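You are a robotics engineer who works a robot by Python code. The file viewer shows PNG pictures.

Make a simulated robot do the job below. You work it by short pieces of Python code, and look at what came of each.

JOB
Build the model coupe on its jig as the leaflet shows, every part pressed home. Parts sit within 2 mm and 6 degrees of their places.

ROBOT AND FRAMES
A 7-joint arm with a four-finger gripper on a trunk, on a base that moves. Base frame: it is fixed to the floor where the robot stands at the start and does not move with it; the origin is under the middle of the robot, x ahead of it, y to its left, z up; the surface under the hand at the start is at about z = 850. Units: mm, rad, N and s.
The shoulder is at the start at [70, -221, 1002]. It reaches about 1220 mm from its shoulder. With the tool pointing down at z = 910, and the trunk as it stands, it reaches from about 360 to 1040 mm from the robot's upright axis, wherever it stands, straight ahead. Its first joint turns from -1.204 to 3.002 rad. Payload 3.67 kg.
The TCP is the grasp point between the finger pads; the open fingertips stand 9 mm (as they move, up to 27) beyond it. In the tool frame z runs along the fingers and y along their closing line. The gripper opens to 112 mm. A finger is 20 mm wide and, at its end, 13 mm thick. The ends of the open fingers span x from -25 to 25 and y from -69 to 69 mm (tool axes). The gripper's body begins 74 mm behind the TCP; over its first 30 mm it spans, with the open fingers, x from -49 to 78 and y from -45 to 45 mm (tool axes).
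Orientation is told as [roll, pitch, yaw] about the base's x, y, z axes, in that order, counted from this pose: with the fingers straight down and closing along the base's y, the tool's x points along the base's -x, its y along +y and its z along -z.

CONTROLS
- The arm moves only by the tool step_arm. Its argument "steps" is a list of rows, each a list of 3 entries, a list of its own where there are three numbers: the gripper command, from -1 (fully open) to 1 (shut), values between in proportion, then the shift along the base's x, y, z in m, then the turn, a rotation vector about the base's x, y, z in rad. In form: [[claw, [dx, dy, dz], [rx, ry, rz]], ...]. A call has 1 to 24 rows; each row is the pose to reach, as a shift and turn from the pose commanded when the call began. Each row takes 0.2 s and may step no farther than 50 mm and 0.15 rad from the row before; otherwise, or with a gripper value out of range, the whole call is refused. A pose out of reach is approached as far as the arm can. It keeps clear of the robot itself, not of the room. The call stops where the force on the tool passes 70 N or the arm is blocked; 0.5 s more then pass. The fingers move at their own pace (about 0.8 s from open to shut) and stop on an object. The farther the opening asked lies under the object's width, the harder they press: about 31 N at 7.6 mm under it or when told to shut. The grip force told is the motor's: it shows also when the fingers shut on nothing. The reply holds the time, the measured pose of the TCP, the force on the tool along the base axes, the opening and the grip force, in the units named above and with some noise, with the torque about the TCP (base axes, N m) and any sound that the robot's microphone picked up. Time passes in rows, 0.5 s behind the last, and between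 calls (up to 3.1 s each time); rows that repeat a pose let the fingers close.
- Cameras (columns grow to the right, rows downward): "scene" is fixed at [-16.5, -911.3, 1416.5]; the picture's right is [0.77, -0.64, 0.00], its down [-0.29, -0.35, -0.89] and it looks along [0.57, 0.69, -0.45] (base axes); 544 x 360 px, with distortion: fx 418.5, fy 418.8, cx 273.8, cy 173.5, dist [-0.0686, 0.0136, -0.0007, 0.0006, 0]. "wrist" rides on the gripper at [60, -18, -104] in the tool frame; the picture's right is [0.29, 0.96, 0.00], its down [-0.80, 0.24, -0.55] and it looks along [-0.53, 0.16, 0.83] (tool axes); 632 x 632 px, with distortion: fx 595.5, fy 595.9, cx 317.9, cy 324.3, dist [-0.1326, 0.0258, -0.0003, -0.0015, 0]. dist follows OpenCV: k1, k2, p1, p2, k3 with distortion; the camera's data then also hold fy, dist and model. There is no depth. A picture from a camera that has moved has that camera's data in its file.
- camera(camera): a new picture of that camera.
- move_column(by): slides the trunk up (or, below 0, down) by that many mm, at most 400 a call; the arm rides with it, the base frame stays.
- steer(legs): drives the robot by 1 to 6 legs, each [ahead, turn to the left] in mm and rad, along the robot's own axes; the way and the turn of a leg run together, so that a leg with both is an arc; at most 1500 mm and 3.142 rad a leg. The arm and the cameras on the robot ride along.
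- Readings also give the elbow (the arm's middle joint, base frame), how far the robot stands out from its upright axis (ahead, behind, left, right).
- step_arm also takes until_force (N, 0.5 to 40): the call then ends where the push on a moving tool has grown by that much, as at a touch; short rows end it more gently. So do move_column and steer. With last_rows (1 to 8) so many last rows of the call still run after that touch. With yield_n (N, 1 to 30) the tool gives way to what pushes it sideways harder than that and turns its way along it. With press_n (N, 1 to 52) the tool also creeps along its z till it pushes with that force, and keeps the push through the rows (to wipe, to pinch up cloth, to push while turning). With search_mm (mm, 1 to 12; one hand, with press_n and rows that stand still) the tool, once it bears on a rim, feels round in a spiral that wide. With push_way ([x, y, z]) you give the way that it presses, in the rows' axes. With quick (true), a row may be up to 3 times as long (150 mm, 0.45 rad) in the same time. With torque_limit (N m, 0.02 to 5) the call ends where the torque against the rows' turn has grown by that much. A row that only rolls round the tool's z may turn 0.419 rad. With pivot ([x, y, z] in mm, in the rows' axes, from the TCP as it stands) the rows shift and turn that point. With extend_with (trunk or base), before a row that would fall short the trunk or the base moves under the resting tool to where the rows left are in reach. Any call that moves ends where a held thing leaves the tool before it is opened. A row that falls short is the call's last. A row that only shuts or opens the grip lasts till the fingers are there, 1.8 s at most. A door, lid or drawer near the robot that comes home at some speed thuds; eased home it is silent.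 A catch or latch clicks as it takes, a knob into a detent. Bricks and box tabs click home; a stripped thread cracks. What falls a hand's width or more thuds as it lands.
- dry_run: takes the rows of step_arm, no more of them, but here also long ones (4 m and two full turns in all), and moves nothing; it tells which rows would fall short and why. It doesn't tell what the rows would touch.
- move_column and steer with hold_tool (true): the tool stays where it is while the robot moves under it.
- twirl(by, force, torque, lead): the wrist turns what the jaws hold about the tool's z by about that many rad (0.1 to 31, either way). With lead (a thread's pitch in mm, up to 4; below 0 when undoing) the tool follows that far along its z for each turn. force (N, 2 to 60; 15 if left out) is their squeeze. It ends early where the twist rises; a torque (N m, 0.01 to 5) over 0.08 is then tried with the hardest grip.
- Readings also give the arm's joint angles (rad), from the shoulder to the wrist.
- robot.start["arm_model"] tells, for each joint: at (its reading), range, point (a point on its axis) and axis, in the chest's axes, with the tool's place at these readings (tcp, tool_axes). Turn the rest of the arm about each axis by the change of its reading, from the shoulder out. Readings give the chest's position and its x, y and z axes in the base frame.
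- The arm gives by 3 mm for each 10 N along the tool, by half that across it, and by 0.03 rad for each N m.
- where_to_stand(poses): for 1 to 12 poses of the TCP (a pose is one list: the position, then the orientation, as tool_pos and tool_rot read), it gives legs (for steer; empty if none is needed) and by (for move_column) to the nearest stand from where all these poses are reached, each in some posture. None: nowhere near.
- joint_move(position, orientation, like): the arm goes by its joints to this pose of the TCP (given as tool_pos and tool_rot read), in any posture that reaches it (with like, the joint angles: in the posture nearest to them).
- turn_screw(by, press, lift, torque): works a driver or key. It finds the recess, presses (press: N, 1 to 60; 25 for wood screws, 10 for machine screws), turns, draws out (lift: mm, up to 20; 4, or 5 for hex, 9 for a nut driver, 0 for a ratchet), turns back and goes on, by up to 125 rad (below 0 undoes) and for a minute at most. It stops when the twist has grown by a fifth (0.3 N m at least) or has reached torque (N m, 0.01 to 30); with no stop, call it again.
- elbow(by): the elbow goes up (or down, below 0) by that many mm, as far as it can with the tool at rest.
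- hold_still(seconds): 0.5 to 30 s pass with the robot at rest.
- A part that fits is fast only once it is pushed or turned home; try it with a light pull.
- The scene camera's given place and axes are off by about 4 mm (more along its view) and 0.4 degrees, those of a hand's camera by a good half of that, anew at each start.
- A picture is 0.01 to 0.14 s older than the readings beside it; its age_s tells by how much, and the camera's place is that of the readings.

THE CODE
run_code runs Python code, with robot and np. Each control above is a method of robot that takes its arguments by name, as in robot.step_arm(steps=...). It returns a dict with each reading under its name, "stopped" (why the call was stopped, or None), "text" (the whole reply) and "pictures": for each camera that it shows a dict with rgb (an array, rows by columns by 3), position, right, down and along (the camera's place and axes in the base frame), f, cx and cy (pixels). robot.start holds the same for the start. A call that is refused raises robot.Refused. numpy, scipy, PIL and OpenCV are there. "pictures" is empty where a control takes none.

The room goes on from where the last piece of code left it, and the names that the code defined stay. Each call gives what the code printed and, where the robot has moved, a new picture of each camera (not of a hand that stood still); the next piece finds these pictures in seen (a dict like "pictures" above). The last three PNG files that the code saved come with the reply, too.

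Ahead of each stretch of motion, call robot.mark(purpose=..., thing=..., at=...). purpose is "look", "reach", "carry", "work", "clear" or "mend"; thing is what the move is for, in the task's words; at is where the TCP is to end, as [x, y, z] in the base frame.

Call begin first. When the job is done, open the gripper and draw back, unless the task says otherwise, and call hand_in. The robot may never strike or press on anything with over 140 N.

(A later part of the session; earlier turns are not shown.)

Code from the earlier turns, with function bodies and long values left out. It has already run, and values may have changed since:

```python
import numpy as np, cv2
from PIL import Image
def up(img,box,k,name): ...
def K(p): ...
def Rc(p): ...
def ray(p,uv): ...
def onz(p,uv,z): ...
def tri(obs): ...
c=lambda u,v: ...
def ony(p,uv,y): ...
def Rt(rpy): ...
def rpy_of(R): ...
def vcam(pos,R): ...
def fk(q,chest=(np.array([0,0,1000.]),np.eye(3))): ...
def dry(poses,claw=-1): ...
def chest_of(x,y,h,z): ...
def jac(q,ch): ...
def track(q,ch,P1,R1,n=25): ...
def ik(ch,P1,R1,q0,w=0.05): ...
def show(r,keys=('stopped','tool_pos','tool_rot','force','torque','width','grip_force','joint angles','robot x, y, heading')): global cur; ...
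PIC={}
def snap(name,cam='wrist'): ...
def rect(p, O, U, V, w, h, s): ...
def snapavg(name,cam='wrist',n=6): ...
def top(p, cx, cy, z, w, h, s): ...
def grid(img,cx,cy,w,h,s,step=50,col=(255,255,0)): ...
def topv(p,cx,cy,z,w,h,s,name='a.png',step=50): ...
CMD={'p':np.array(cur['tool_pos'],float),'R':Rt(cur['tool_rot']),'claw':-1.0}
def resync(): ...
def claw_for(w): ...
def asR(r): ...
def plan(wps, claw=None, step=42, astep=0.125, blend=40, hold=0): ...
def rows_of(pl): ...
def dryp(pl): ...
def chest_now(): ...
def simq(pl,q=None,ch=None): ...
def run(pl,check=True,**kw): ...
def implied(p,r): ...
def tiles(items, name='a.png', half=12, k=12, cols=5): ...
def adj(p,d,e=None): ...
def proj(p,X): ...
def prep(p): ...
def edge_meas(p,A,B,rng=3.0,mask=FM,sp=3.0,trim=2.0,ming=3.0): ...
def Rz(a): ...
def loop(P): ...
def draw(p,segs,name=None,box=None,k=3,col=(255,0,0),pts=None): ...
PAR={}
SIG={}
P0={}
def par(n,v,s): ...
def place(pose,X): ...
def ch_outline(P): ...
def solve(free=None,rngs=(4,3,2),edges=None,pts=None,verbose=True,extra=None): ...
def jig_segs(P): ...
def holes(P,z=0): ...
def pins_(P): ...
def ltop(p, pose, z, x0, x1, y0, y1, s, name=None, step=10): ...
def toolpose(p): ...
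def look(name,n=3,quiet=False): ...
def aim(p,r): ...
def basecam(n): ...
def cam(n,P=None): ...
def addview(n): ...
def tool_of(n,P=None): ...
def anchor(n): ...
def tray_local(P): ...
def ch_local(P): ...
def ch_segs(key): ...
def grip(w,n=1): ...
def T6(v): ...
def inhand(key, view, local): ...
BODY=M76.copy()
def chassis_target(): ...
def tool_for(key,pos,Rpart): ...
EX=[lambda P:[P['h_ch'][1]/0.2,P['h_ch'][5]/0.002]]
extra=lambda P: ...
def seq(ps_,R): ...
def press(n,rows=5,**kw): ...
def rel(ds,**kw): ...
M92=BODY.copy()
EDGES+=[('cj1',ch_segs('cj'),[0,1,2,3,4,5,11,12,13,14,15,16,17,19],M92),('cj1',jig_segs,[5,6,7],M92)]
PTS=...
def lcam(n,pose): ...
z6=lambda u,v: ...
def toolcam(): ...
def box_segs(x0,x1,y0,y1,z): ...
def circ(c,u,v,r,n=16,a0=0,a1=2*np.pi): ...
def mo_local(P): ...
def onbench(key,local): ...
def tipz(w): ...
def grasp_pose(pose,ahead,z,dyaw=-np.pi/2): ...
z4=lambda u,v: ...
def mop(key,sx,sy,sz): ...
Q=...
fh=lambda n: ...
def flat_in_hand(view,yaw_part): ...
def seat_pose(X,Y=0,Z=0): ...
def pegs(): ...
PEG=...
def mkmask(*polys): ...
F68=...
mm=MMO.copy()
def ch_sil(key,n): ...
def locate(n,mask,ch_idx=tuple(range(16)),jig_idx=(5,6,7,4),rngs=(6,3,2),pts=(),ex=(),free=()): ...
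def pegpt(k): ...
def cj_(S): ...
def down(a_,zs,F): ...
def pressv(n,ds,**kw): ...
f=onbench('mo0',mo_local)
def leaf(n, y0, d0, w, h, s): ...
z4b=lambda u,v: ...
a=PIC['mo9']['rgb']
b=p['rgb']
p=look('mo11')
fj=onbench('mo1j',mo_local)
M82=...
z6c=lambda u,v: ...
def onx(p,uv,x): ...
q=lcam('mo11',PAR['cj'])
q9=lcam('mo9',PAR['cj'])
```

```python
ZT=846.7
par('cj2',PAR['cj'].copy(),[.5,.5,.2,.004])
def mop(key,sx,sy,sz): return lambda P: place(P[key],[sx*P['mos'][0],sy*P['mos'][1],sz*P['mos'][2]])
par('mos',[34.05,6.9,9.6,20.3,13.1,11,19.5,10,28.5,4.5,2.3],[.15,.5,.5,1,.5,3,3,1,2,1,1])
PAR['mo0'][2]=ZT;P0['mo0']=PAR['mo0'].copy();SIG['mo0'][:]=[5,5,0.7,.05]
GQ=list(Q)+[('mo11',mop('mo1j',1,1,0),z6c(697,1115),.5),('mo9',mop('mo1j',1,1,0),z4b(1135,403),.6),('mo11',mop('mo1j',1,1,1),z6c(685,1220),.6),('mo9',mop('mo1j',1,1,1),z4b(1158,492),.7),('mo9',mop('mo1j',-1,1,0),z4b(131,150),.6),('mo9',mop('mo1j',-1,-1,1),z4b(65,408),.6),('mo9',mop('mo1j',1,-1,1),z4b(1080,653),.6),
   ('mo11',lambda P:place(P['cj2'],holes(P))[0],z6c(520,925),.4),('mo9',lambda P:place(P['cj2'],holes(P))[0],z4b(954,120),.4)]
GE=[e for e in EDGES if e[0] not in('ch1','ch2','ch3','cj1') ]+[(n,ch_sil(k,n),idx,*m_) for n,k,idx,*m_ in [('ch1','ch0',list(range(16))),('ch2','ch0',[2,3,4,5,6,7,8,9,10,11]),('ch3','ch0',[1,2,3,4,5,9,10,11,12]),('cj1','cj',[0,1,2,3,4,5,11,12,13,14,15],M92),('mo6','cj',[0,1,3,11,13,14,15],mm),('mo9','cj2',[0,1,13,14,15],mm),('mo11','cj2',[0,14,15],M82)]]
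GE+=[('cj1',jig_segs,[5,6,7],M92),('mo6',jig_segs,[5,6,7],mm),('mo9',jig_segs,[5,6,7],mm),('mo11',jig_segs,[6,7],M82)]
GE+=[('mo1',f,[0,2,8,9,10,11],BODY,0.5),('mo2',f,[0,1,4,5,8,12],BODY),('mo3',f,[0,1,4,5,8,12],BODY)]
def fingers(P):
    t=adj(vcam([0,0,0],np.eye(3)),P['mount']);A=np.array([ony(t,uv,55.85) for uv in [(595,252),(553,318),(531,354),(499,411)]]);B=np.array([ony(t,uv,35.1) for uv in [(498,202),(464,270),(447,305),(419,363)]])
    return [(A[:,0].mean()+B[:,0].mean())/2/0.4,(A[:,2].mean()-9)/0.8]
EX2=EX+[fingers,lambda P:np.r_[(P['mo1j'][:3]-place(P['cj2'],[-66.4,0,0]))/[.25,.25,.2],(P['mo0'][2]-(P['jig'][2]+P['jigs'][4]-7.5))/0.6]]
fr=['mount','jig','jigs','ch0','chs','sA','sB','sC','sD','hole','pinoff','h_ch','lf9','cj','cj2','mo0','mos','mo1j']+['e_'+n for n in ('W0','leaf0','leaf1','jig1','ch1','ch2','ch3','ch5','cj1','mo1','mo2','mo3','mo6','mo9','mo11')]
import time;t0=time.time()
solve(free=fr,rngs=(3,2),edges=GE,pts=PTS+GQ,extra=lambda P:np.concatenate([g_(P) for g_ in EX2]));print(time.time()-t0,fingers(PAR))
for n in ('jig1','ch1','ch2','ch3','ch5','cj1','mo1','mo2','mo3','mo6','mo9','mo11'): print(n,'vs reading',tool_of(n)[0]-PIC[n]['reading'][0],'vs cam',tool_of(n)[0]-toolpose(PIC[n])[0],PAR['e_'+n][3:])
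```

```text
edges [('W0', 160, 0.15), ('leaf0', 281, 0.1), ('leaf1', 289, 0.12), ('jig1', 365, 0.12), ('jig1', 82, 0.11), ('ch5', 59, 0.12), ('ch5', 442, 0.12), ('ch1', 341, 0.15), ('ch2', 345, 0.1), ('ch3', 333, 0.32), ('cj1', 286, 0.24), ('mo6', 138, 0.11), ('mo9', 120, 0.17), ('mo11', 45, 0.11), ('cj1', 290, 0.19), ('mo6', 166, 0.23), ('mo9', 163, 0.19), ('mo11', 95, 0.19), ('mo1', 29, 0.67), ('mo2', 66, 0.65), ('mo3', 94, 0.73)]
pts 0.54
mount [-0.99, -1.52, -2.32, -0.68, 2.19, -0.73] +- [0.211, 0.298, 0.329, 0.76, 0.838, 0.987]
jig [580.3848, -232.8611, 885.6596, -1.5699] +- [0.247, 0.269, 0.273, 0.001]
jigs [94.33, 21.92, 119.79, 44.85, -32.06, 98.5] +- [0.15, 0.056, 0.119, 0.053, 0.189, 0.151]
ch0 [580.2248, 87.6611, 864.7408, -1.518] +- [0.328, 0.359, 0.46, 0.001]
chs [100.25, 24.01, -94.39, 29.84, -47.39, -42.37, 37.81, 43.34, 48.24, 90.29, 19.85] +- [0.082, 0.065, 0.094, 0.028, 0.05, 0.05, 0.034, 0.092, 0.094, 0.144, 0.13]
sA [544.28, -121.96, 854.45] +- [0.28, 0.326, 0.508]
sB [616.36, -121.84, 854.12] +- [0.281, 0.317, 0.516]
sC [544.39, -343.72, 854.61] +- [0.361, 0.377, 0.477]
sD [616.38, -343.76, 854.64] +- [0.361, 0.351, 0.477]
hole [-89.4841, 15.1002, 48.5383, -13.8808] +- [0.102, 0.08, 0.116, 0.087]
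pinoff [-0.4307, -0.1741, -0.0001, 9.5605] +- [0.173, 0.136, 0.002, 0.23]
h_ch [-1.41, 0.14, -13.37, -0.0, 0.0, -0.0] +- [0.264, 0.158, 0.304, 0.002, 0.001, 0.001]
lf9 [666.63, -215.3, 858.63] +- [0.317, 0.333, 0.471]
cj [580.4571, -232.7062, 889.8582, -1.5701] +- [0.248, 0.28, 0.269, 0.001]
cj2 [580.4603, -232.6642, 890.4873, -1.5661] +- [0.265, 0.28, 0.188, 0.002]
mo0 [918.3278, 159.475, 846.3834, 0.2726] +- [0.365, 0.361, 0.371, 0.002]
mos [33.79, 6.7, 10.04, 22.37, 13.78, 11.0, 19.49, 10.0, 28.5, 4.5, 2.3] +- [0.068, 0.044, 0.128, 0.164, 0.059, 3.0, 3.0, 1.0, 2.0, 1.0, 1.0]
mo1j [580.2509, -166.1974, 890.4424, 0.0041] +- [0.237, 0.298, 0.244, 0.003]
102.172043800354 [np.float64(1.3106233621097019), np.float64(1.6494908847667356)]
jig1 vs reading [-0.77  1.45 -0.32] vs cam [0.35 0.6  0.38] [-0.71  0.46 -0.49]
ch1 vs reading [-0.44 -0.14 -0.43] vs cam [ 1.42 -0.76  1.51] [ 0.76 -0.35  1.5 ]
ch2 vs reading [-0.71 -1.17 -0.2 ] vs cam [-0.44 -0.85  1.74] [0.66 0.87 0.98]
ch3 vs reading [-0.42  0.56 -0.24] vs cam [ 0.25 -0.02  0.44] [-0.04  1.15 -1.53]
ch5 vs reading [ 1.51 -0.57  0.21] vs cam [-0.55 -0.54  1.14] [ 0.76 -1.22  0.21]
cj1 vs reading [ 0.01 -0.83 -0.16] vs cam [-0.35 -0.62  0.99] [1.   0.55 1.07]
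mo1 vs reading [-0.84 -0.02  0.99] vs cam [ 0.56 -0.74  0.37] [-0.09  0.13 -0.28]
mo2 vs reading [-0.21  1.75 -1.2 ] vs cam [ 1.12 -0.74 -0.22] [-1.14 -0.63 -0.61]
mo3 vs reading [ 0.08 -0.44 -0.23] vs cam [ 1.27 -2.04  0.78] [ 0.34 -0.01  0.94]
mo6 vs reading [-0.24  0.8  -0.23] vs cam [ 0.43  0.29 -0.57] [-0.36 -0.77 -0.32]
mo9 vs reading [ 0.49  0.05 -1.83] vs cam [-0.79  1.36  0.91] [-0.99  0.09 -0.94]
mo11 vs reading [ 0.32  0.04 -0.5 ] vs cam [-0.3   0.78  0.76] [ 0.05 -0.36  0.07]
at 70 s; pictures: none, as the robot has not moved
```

```python
PAR['cj'][:]=[580.46,-232.68,890.0,-1.568];P0['cj']=PAR['cj'].copy();SIG['cj'][:]=[.35,.35,.1,.003]
PEG['pR']=[-92,0,28.5]
def locate(n,mask,ch_idx=tuple(range(16)),jig_idx=(5,6,7,4),rngs=(6,3,2),pts=(),ex=(),free=('cj',)):
    E=[(n,ch_sil('cj',n),list(ch_idx),mask),(n,jig_segs,list(jig_idx),mask)]+list(ex)
    solve(free=['e_'+n]+list(free),rngs=rngs,edges=[e for e in E if len(e[2])],pts=list(pts));anchor(n)
    print('  vs reading',tool_of(n)[0]-PIC[n]['reading'][0],'vs cam',tool_of(n)[0]-toolpose(PIC[n])[0])
anchor('mo11')
robot.mark(purpose='reach',thing='front axle',at=[672,628,950])
pl=plan([([640,300,1020],[0,0,-1.7]),([680,590,1000],[0,0,-1.9]),([690,625,945],[0,0,-1.95])],claw=claw_for(84),blend=60,hold=1);print(len(pl),dryp(pl));print(simq(pl)[::3])
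print(proj(vcam([690,625,945],Rt([0,0,-1.95])),[[643,648,855],[703,607,855]]))
```

```text
anchor mo11 [593.02  -9.46 966.7 ] [-0.0072, -0.1032, -1.5004] off [ 1.02  0.54 -1.3 ]
19 every row is in reach
[[ 2.37  0.28 -0.79  2.34  1.45 -0.27 -0.15]
 [ 2.33  0.02 -0.66  2.35  1.36 -0.4   0.27]
 [ 2.33 -0.22 -0.56  2.31  1.29 -0.55  0.68]
 [ 2.32 -0.43 -0.48  2.2   1.25 -0.67  1.05]
 [ 2.28 -0.59 -0.44  2.03  1.21 -0.77  1.42]
 [ 2.19 -0.69 -0.45  1.82  1.17 -0.84  1.74]
 [ 2.11 -0.69 -0.46  1.74  1.17 -0.82  1.82]]
[[164.85 103.36]
 [358.41 205.29]]
at 70 s; pictures: scene, wrist
```

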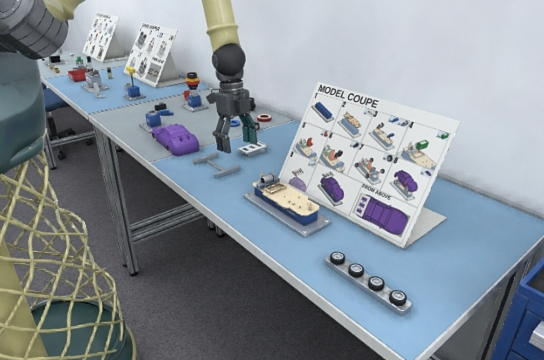

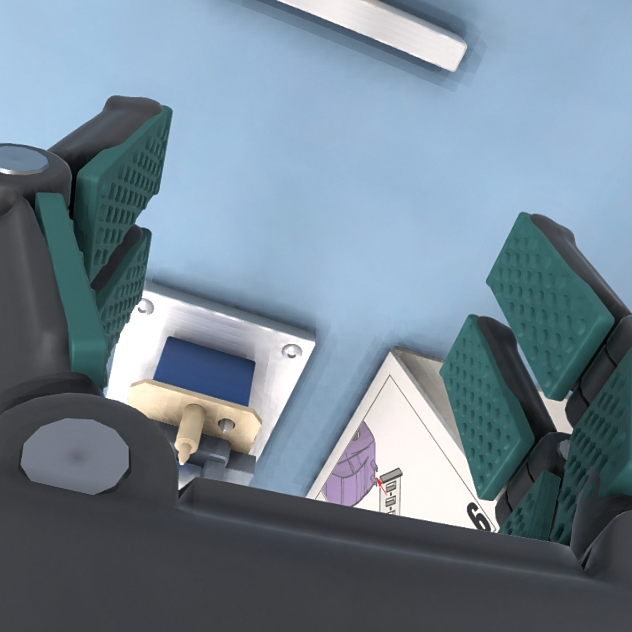

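```python
print(proj(vcam([680,650,945],Rt([0,0,-2.0])),[[643,653,855],[703,612,855]]))
run(plan([([640,300,1020],[0,0,-1.7]),([672,615,1000],[0,0,-1.95]),([680,650,945],[0,0,-2.0])],claw=claw_for(84),blend=60,hold=1))
p=look('fa1')
up(p['rgb'],(150,110,450,330),5,'a.png')
```

```text
[[206.86 165.13]
 [393.58 250.91]]
stopped: None; tool_pos: [680.6, 650.7, 945.0]; tool_rot: [-0.004, -0.002, -2.001]; force: [-0.2, -0.2, -0.2]; torque: [-0.01, -0.02, 0.0]; width: 84.1; grip_force: 0.1; joint angles: [2.213, -0.321, -0.005, 1.712, 0.408, -0.515, 2.431]; robot x, y, heading: [-3.7, 325.7, 0.533]
  >> joints allow a turn about the tool's z of: [0.175, -6.283]
  err vs cmd [0.6 0.7 0. ] [-0.2  4.5 -1. ] mrad
fa1 cam-implied tool [680.72 652.9  944.31] [-0.0044, -0.0031, -1.9985] - cmd [ 0.72  2.9  -0.69] [-1.   5.3  1.4] - reading [ 0.12  2.2  -0.69]
at 74 s; pictures: scene, wrist, a.png
```

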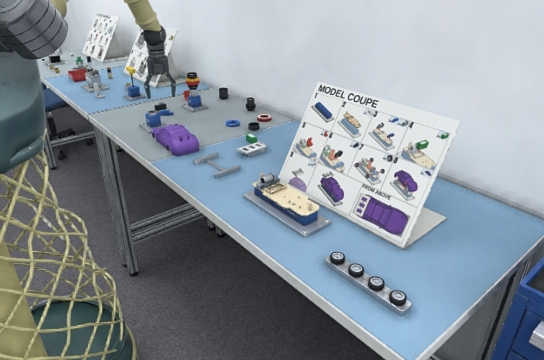

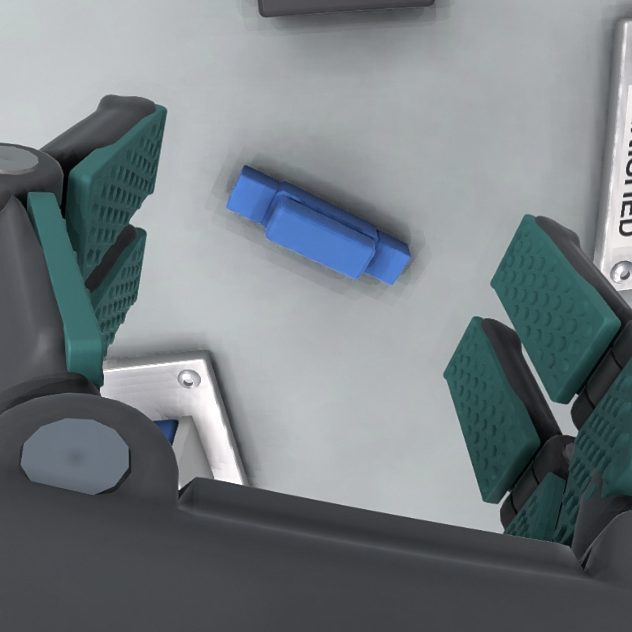

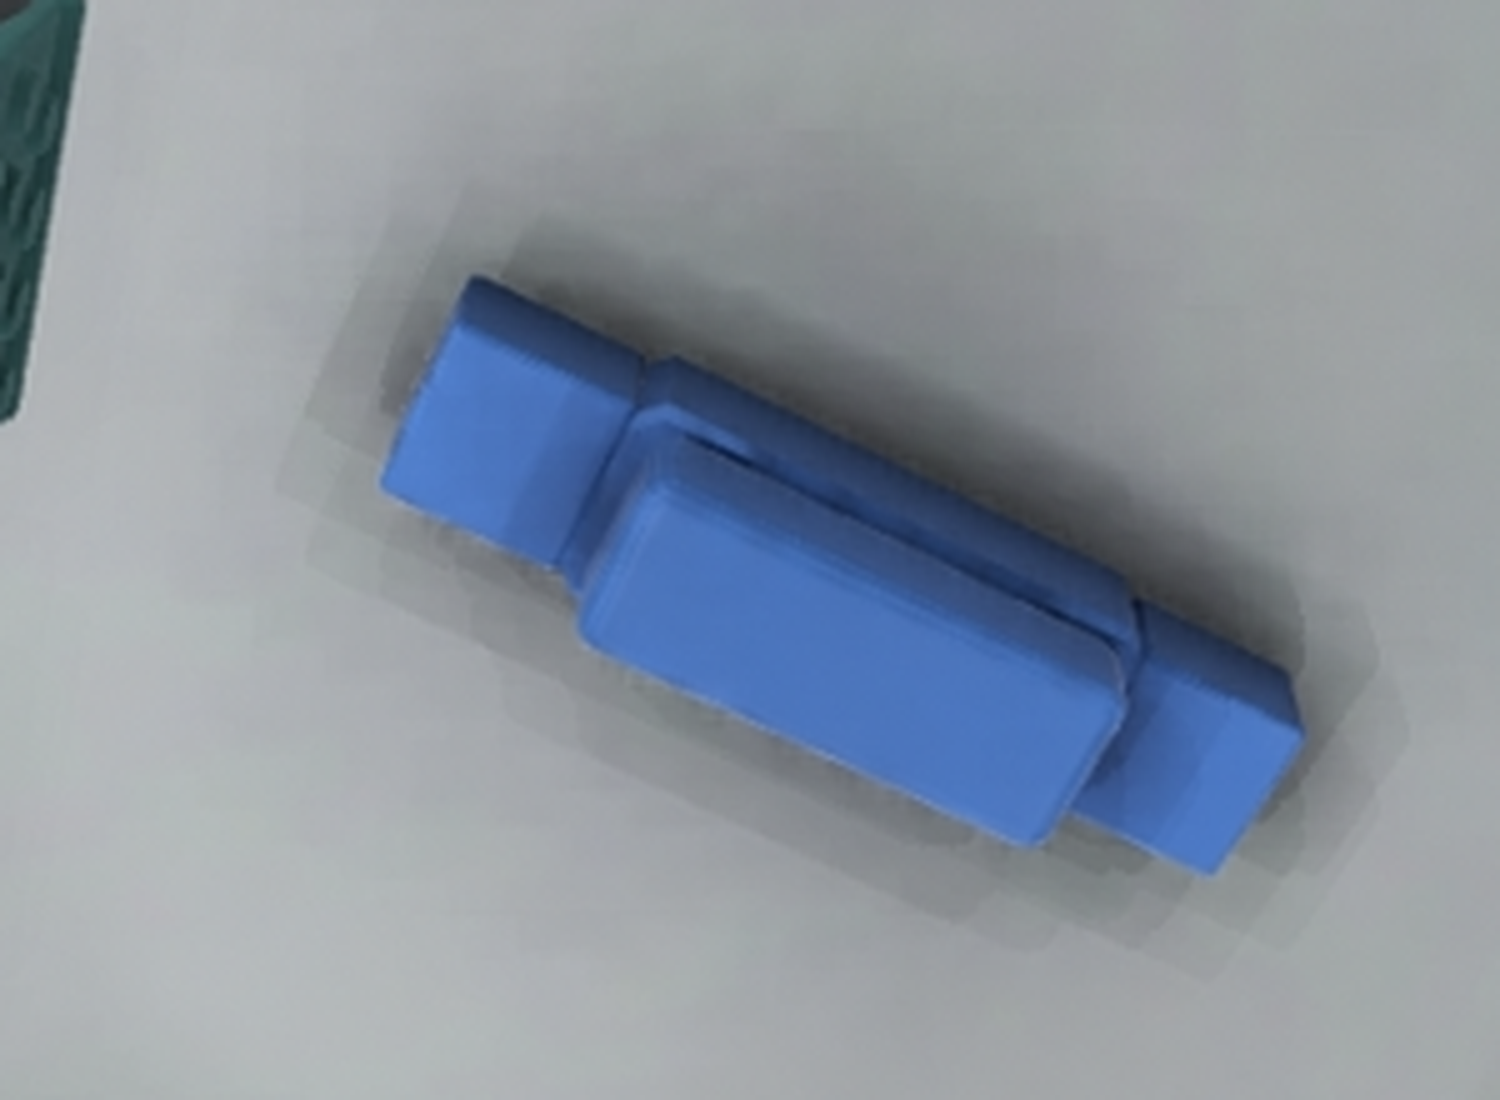

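```python
z5=lambda u,v:np.array([150+(u+.5)/5-.5,110+(v+.5)/5-.5])
c_=cam('fa1');A=onz(c_,z5(474,275),ZT);B=onz(c_,z5(1286,672),ZT);print(A,B,np.linalg.norm(A-B))
yaw=np.arctan2(*(B-A)[1::-1]);print(yaw)
par('fas',[33.8,6.75,10,20,8,18,7,20,0,0],[.15,.2,.3,1,1,2,1,2,2,2])
def fa_local(P):
    L,w,h,Lb,wb,Lt,wt,ht,ox,oy=P['fas'];A=lambda *a:np.array(a,float)
    S=[(A(-L,w,h),A(-L,-w,h)),(A(-L,-w,h),A(-Lb-1,-w,h)),(A(-L,w,0),A(-Lb-1,w,0)),    #0 end,1 far top,2 near bottom
       (A(L,w,h),A(L,-w,h)),(A(L,-w,h),A(Lb+5,-w,h)),(A(L,w,0),A(Lb+1,w,0)),            #3,4,5
       (A(-Lb+2,wb,0),A(Lb-2,wb,0)),                                                   #6 base near bottom
       (A(-Lt+2+ox,-wt+oy,ht),A(Lt-2+ox,-wt+oy,ht)),(A(Lt+ox,-wt+oy+1.5,ht),A(Lt+ox,wt+oy-1.5,ht)),(A(-Lt+ox,-wt+oy+1.5,ht),A(-Lt+ox,wt+oy-1.5,ht)),   #7 far top,8,9 ends
       (A(-Lt+2+ox,wt+oy,h),A(Lt-2+ox,wt+oy,h)),(A(-L,w,h),A(-Lb,w,h)),(A(L,w,h),A(Lb,w,h))]
    return S
par('fa0',[*((A+B)[:2]/2-6.75*np.array([-np.sin(yaw),np.cos(yaw)])),ZT,yaw],[3,3,.7,.05])
ff=onbench('fa0',fa_local)
solve(free=['fa0','fas','e_fa1'],rngs=(3,2),edges=[('fa1',ff,[0,1,2,3,4,5,6,7,8,10],BODY)],pts=[])
_=draw(cam('fa1'),ff(PAR),'a.png',box=(210,150,430,300),k=7)
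a=ltop(cam('fa1'),PAR['fa0'],20,-45,45,-25,25,8);b=ltop(cam('over1'),PAR['fa0'],20,-45,45,-25,25,8);Image.fromarray(np.hstack([a,b])).save('b.png')
```

```text
[653.16 652.46 846.7 ] [707.94 613.62 846.7 ] 67.14971405798987
-0.6168050776281785
edges [('fa1', 164, 0.09)]
fa0 [676.7172, 627.7817, 846.9826, -0.617] +- [0.558, 0.614, 0.585, 0.002]
fas [33.86, 6.89, 10.12, 20.0, 7.88, 18.13, 6.52, 19.65, 0.14, -0.23] +- [0.11, 0.069, 0.28, 1.0, 0.098, 1.443, 0.412, 1.738, 1.443, 0.412]
at 74 s; pictures: a.png, b.png
```

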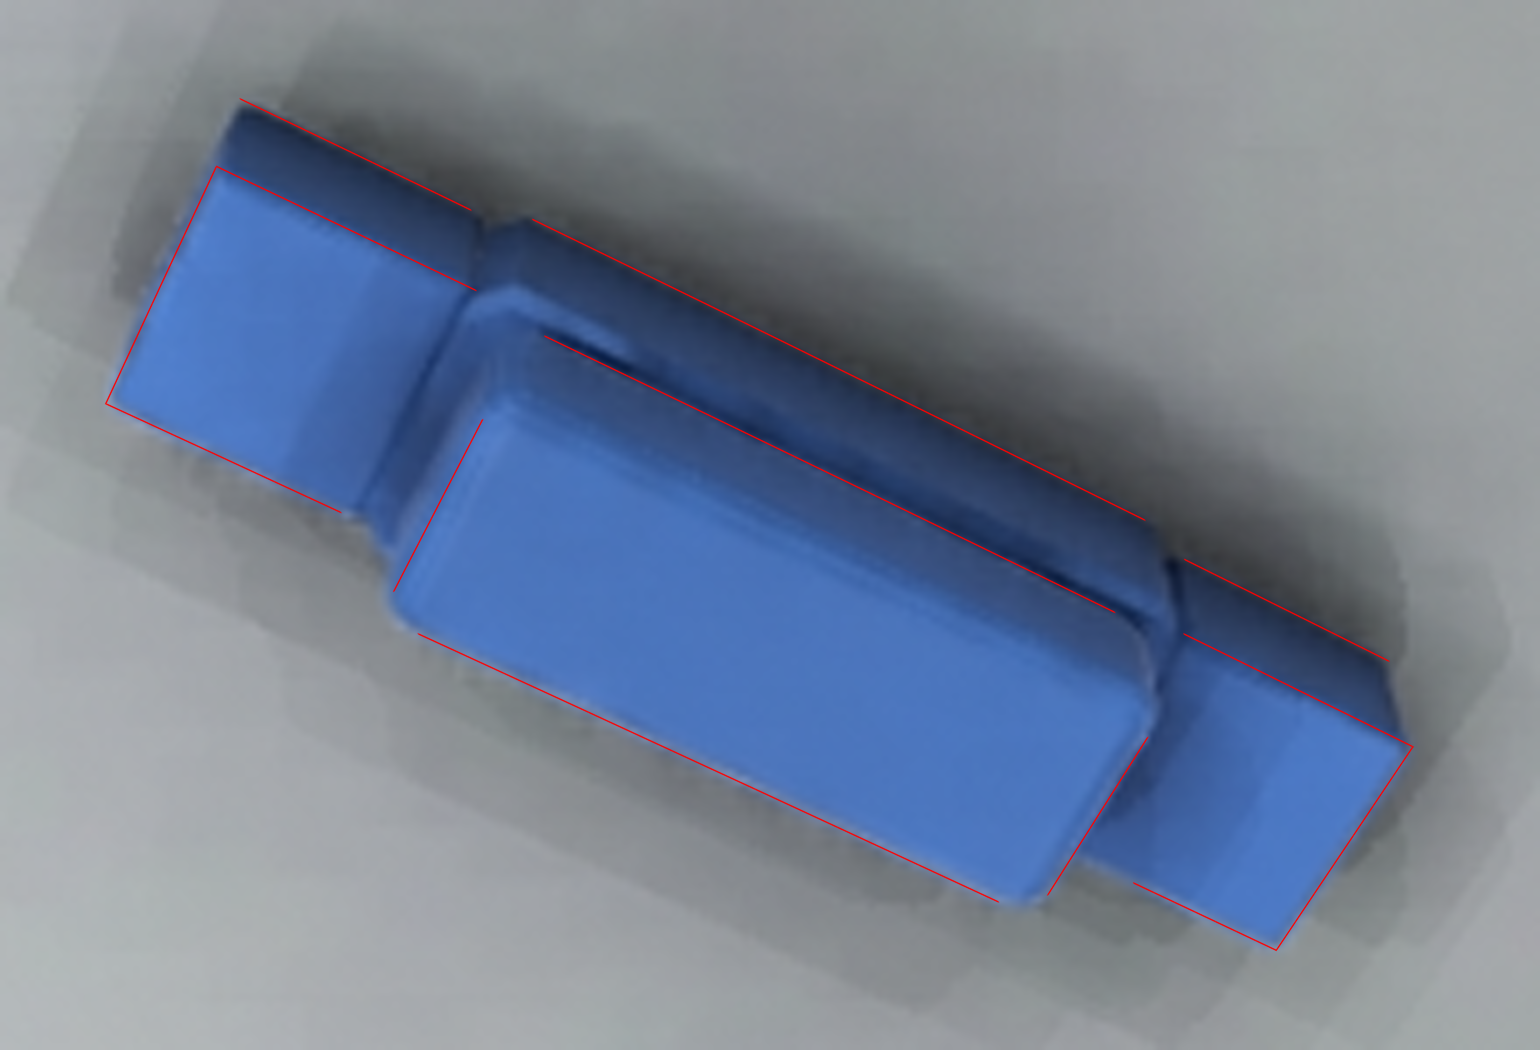

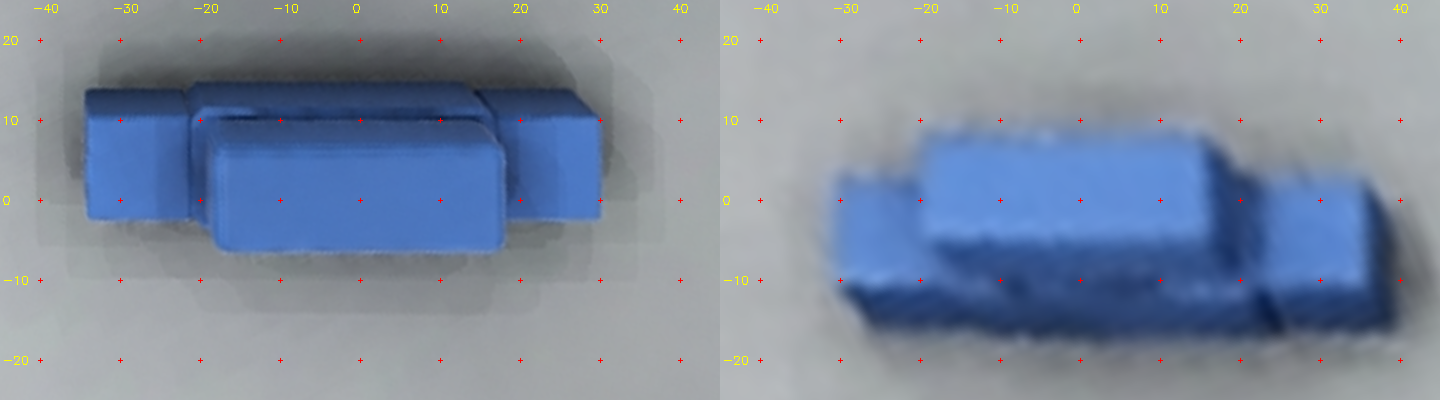

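```python
anchor('fa1')
gp,gr=grasp_pose(PAR['fa0'],-15,PAR['fa0'][2]+1.5+tipz(68))
robot.mark(purpose='reach',thing='front axle',at=gp.round(1).tolist())
r=run(plan([aim(gp+[0,0,35],gr),aim(gp+[0,0,1.5],gr)],claw=claw_for(79),step=24,blend=15,hold=2))
if r:
    p=look('fa2')
    solve(free=['e_fa2'],rngs=(8,4,2),edges=[('fa2',ff,[1,2,3,4,5,6,7,8,10],BODY)],pts=[]);anchor('fa2');print(gp,gr,PAR['e_fa2'])
    _=draw(cam('fa2'),ff(PAR),'a.png',box=(160,100,520,300),k=4)
```

```text
anchor fa1 [680.63 651.25 944.68] [-0.0042, -0.0025, -1.9998] off [ 0.63  1.25 -0.32]
stopped: None; tool_pos: [667.1, 616.0, 873.7]; tool_rot: [-0.002, 0.005, -2.188]; force: [0.0, 0.4, -0.7]; torque: [0.0, -0.02, 0.02]; width: 78.8; grip_force: 0.0; joint angles: [2.115, -0.3, -0.024, 1.761, 0.506, -0.377, 2.492]; robot x, y, heading: [-3.7, 325.7, 0.533]
  >> mean force: [0.55, -0.13, -0.2] | joints allow a turn about the tool's z of: [0.524, -6.283]
  err vs cmd [-0.31  1.7   0.28] [4.7 3.6 0. ] mrad
fa2 cam-implied tool [667.76 615.86 873.67] [-0.0049, 0.004, -2.1857] - cmd [0.34 1.57 0.25] [5.6 6.6 2.3] - reading [ 0.66 -0.14 -0.03]
edges [('fa2', 245, 0.11)]
anchor fa2 [667.65 614.75 873.1 ] [-0.0034, 0.0042, -2.1863] off [ 0.24  0.46 -0.32]
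[668.04 615.55 871.6 ] [0, 0, np.float64(-2.1877850395699774)] [ 0.72  0.49  1.06  0.31 -0.34  0.51]
at 75 s; pictures: scene, wrist, a.png
```

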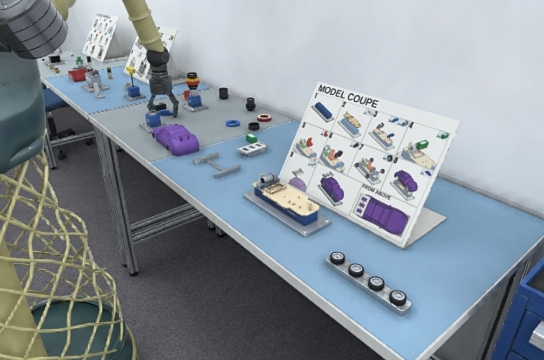

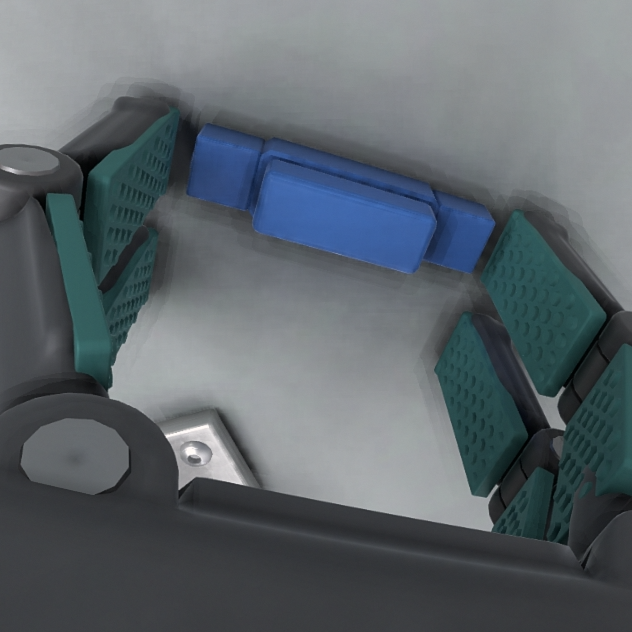

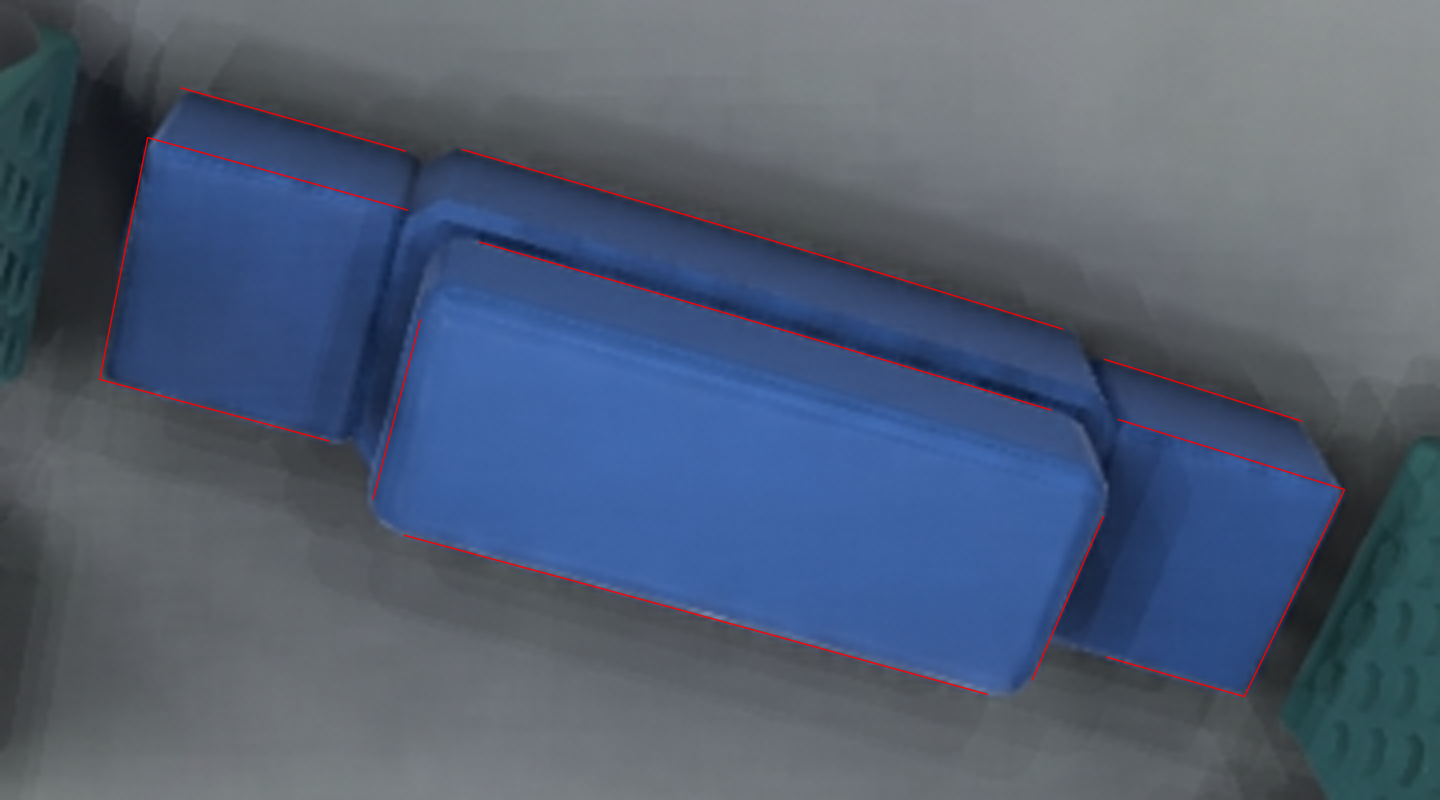

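```python
grip(56)
p=look('fa3')
e_=flat_in_hand('fa3',PAR['fa0'][3]);print(e_)
par('h_fa',[-15,0,-26.2,e_[0],e_[1],np.pi/2],[3,.3,1,.004,.004,.03])
fh=lambda n: inhand('h_fa',n,fa_local)
solve(free=['h_fa'],rngs=(8,4,2),edges=[('fa3',fh('fa3'),[1,2,4,5,6,7,8,10],BODY)],pts=[]);print(np.round(PAR['h_fa'],4).tolist())
_=draw(cam('fa3'),fh('fa3')(PAR),'a.png',box=(160,100,520,300),k=4)
pos,Rp=seat_pose(67.7);Pt,Rt_=tool_for('h_fa',pos,Rp);print(Pt,np.round(rpy_of(Rt_),4).tolist())
anchor('fa3')
pl=plan([(CMD['p']+[5,-10,125],CMD['R']),aim([620,100,1010],Rt_),aim(Pt+[0,25,80],Rt_),aim(Pt+[0,0,55],Rt_),aim(Pt+[0,0,26],Rt_)],step=47,blend=40,hold=2);print(len(pl),dryp(pl));print([np.round(x[1]).tolist() for x in pl])
```

```text
stopped: None; tool_pos: [666.4, 615.6, 873.9]; tool_rot: [-0.002, 0.005, -2.188]; force: [0.2, 0.2, 3.5]; torque: [-0.04, 0.03, 0.03]; width: 68.0; grip_force: 30.5; joint angles: [2.117, -0.304, -0.026, 1.759, 0.506, -0.38, 2.494]; robot x, y, heading: [-3.7, 325.7, 0.533]
  >> mean force: [-0.27, -0.38, 0.97] | joints allow a turn about the tool's z of: [0.524, -6.283]
fa3 cam-implied tool [666.89 616.13 872.76] [-0.0047, 0.001, -2.1875] - cmd [-0.52  1.83 -0.67] [3.  8.1 0.5] - reading [ 0.49  0.53 -1.14]
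[-0.   -0.    1.57]
edges [('fa3', 227, 0.09)]
h_fa [-15.67, 0.04, -26.84, -0.01, -0.0, 1.57] +- [0.085, 0.104, 0.258, 0.003, 0.004, 0.002]
[-15.667, 0.0415, -26.839, -0.0056, -0.0048, 1.5692]
[ 580.81 -316.2   916.75] [-0.0048, 0.0056, -1.5664]
anchor fa3 [666.52 615.73 873.61] [-0.0033, 0.003, -2.1878] off [-0.89  1.44  0.19]
27 every row is in reach
[[668.0, 612.0, 899.0], [670.0, 609.0, 944.0], [671.0, 599.0, 984.0], [669.0, 567.0, 999.0], [664.0, 521.0, 1000.0], [659.0, 475.0, 1001.0], [655.0, 430.0, 1002.0], [650.0, 384.0, 1003.0], [645.0, 338.0, 1004.0], [641.0, 293.0, 1005.0], [636.0, 247.0, 1006.0], [631.0, 201.0, 1008.0], [627.0, 155.0, 1009.0], [622.0, 110.0, 1009.0], [617.0, 64.0, 1009.0], [613.0, 18.0, 1007.0], [608.0, -28.0, 1006.0], [604.0, -73.0, 1004.0], [599.0, -119.0, 1002.0], [595.0, -165.0, 1001.0], [590.0, -210.0, 999.0], [585.0, -256.0, 998.0], [582.0, -299.0, 989.0], [582.0, -317.0, 961.0], [582.0, -318.0, 943.0], [582.0, -318.0, 943.0], [582.0, -318.0, 943.0]]
at 77 s; pictures: scene, wrist, a.png
```

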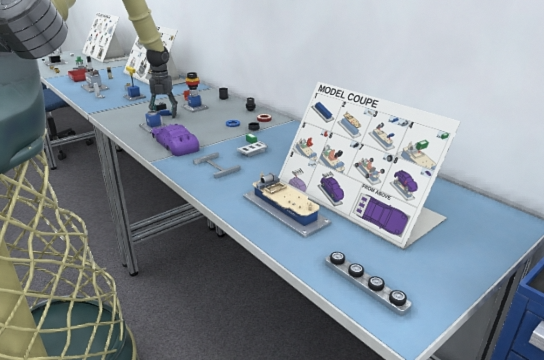

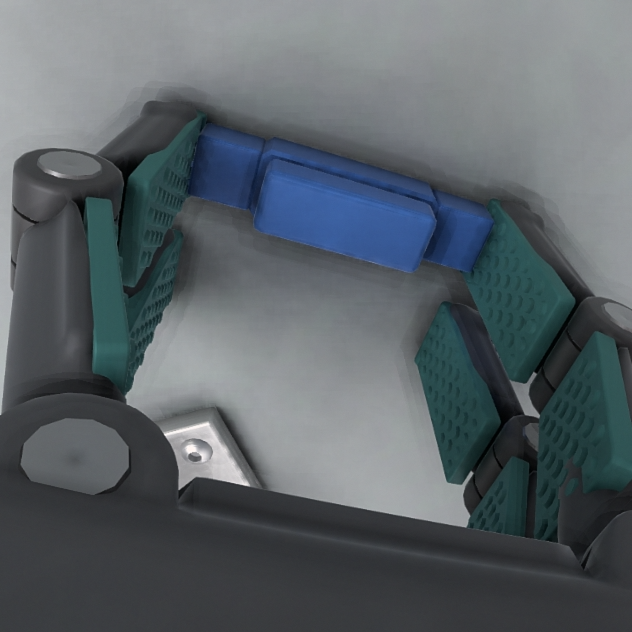

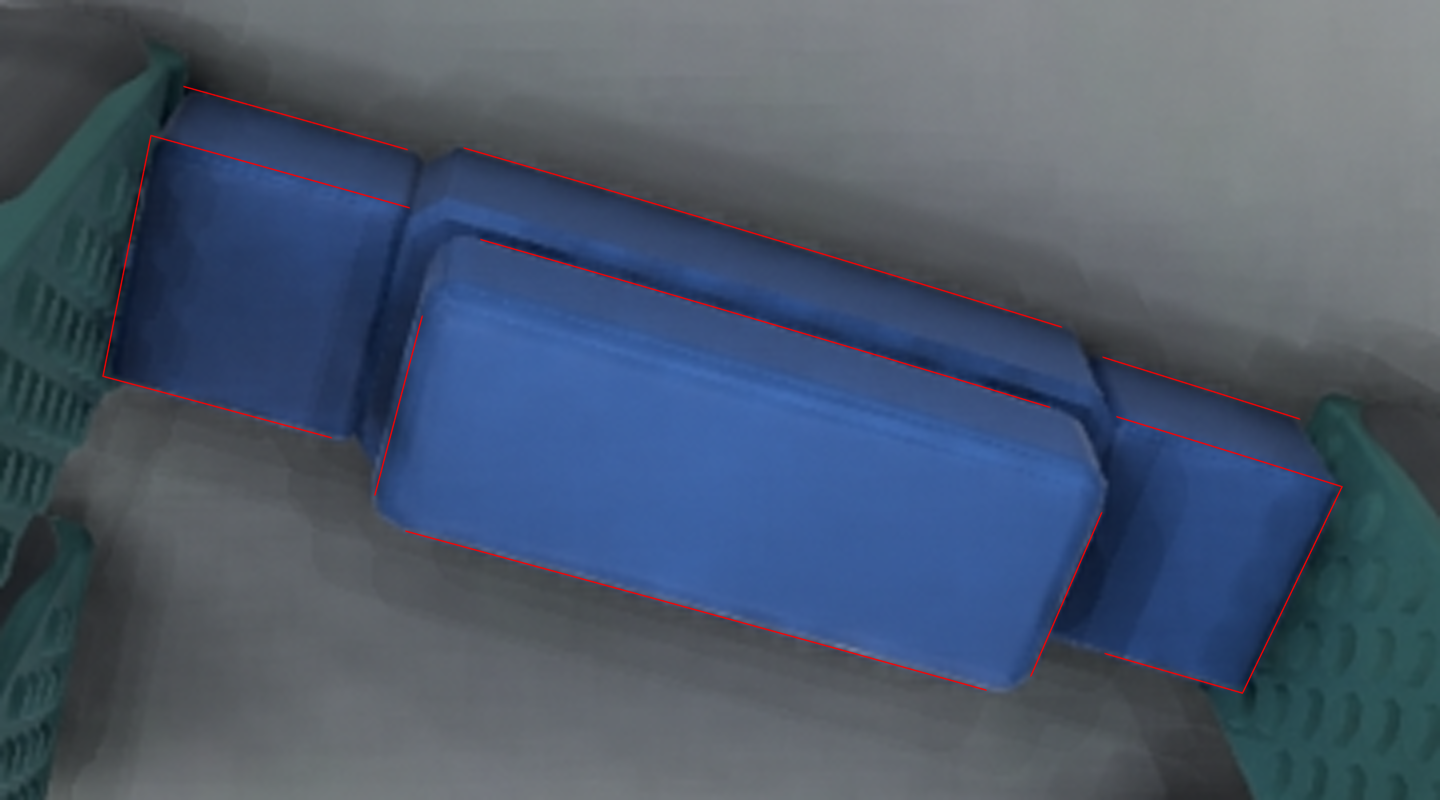

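```python
robot.mark(purpose='carry',thing='front axle',at=Pt.round(1).tolist())
pl=plan([(CMD['p']+[5,-10,115],CMD['R']),aim([620,100,1000],Rt_),aim(Pt+[0,15,70],Rt_),aim(Pt+[0,0,26],Rt_)],step=49,blend=40,hold=1);print(len(pl))
run(pl)
p=look('fa4')
MFA=mkmask(*F68,[(195,115),(275,130),(500,200),(480,280),(415,282),(250,240),(180,205)])
_=draw(cam('fa4'),list(ch_segs('cj')(PAR))+jig_segs(PAR)[4:]+list(fh('fa4')(PAR)),'a.png',k=2,pts=pegs())
```

```text
25
stopped: None; tool_pos: [582.8, -320.0, 938.9]; tool_rot: [-0.004, 0.005, -1.566]; force: [0.2, 0.0, 0.1]; torque: [-0.04, -0.04, 0.03]; width: 68.0; grip_force: 30.9; joint angles: [2.859, 0.874, -1.293, 1.862, 0.178, -0.382, 0.539]; robot x, y, heading: [-3.7, 325.7, 0.533]
  >> mean force: [0.29, 0.1, -0.26] | joints allow a turn about the tool's z of: [3.316, -3.665]
  err vs cmd [ 1.1  -2.37 -3.66] [3.3 5.1 0.6] mrad
fa4 cam-implied tool [ 582.5  -319.57  936.71] [-0.005, 0.0034, -1.5671] - cmd [ 0.8  -1.94 -5.85] [ 1.7  6.1 -0.4] - reading [-0.3   0.43 -2.19]
at 84 s; pictures: scene, wrist, a.png
```

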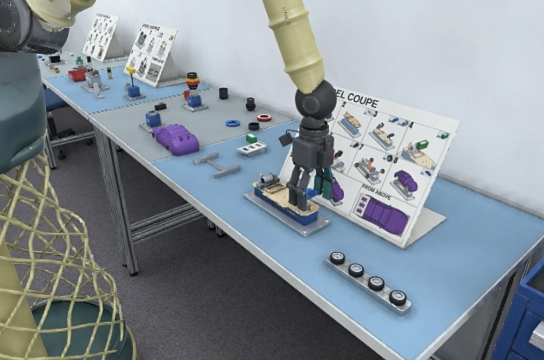

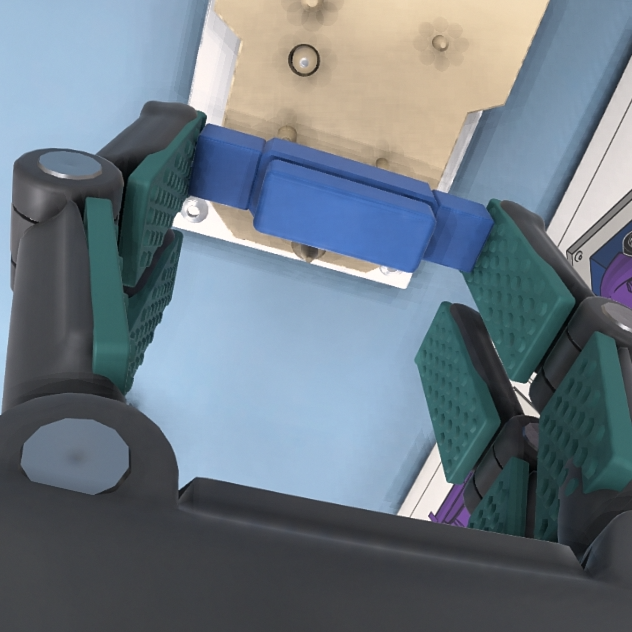

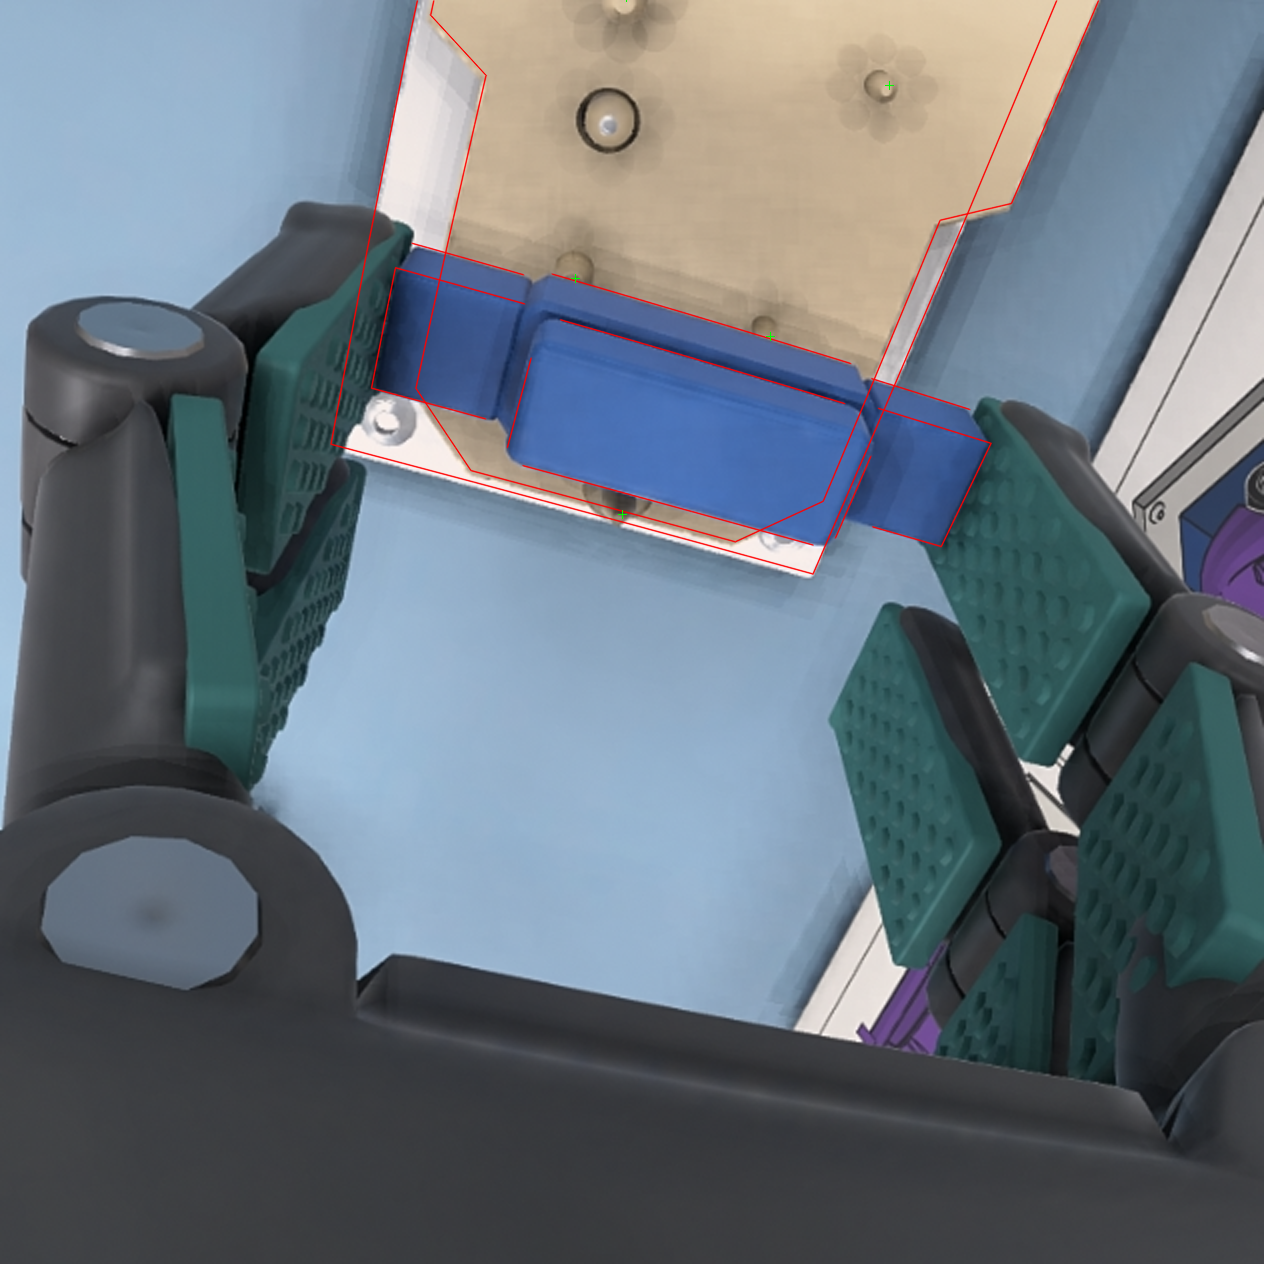

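```python
def hole_ring(i,r=3.85): return lambda P: place(P['cj'],np.array(circ([*holes(P)[i][:2],0],[1,0,0],[0,1,0],r,12)))
def loc_fa(n): locate(n,MFA,ch_idx=(3,4,5,6,7,8,9,10,11),jig_idx=(4,5,7))
loc_fa('fa4')
pos,Rp=seat_pose(67.7);Pt,Rt_=tool_for('h_fa',pos,Rp);print('target',Pt,np.round(rpy_of(Rt_),4).tolist())
a_=aim(Pt,Rt_)
run(seq([a_[0]+[0,0,z] for z in (19,14,10,9.5,9.5)],a_[1]),check=False)
p=look('fa5');loc_fa('fa5')
pos,Rp=seat_pose(67.7);Pt,Rt_=tool_for('h_fa',pos,Rp);print('target',Pt,np.round(rpy_of(Rt_),4).tolist())
_=draw(cam('fa5'),list(ch_segs('cj')(PAR))+jig_segs(PAR)[4:]+list(fh('fa5')(PAR))+list(hole_ring(1)(PAR)),'a.png',box=(160,0,560,320),k=4,pts=pegs())
```

```text
edges [('fa4', 161, 0.46), ('fa4', 254, 0.11)]
cj [580.06, -232.4891, 889.9749, -1.5663] +- [0.093, 0.099, 0.089, 0.001]
anchor fa4 [ 582.67 -319.01  938.08] [-0.0055, 0.0035, -1.5664] off [ 0.97 -1.38 -4.48]
  vs reading [-0.13  0.99 -0.82] vs cam [0.17 0.56 1.37]
target [ 580.54 -316.    916.73] [-0.0048, 0.0056, -1.5647]
stopped: None; tool_pos: [580.0, -313.4, 929.2]; tool_rot: [-0.002, 0.003, -1.566]; force: [0.6, -0.1, -0.4]; torque: [0.0, -0.01, 0.0]; width: 68.0; grip_force: 31.1; joint angles: [2.803, 0.853, -1.276, 1.904, 0.321, -0.351, 0.419]; robot x, y, heading: [-3.7, 325.7, 0.533]
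  >> joints allow a turn about the tool's z of: [3.316, -3.665]
  err vs cmd [ 0.43  1.22 -1.51] [-0.8  3.8 -1. ] mrad
fa5 cam-implied tool [ 580.68 -313.32  929.08] [-0.004, 0.0025, -1.5641] - cmd [ 1.11  1.3  -1.63] [-1.3  5.8  0.8] - reading [ 0.68  0.08 -0.12]
edges [('fa5', 194, 0.27), ('fa5', 252, 0.15)]
cj [579.997, -232.2987, 890.0036, -1.5672] +- [0.087, 0.121, 0.088, 0.001]
anchor fa5 [ 580.08 -313.03  929.09] [-0.0037, 0.0024, -1.5648] off [ 0.51  1.59 -1.61]
  vs reading [ 0.08  0.37 -0.11] vs cam [-0.6   0.29  0.01]
target [ 580.41 -315.81  916.75] [-0.0048, 0.0056, -1.5656]
at 86 s; pictures: scene, wrist, a.png
```

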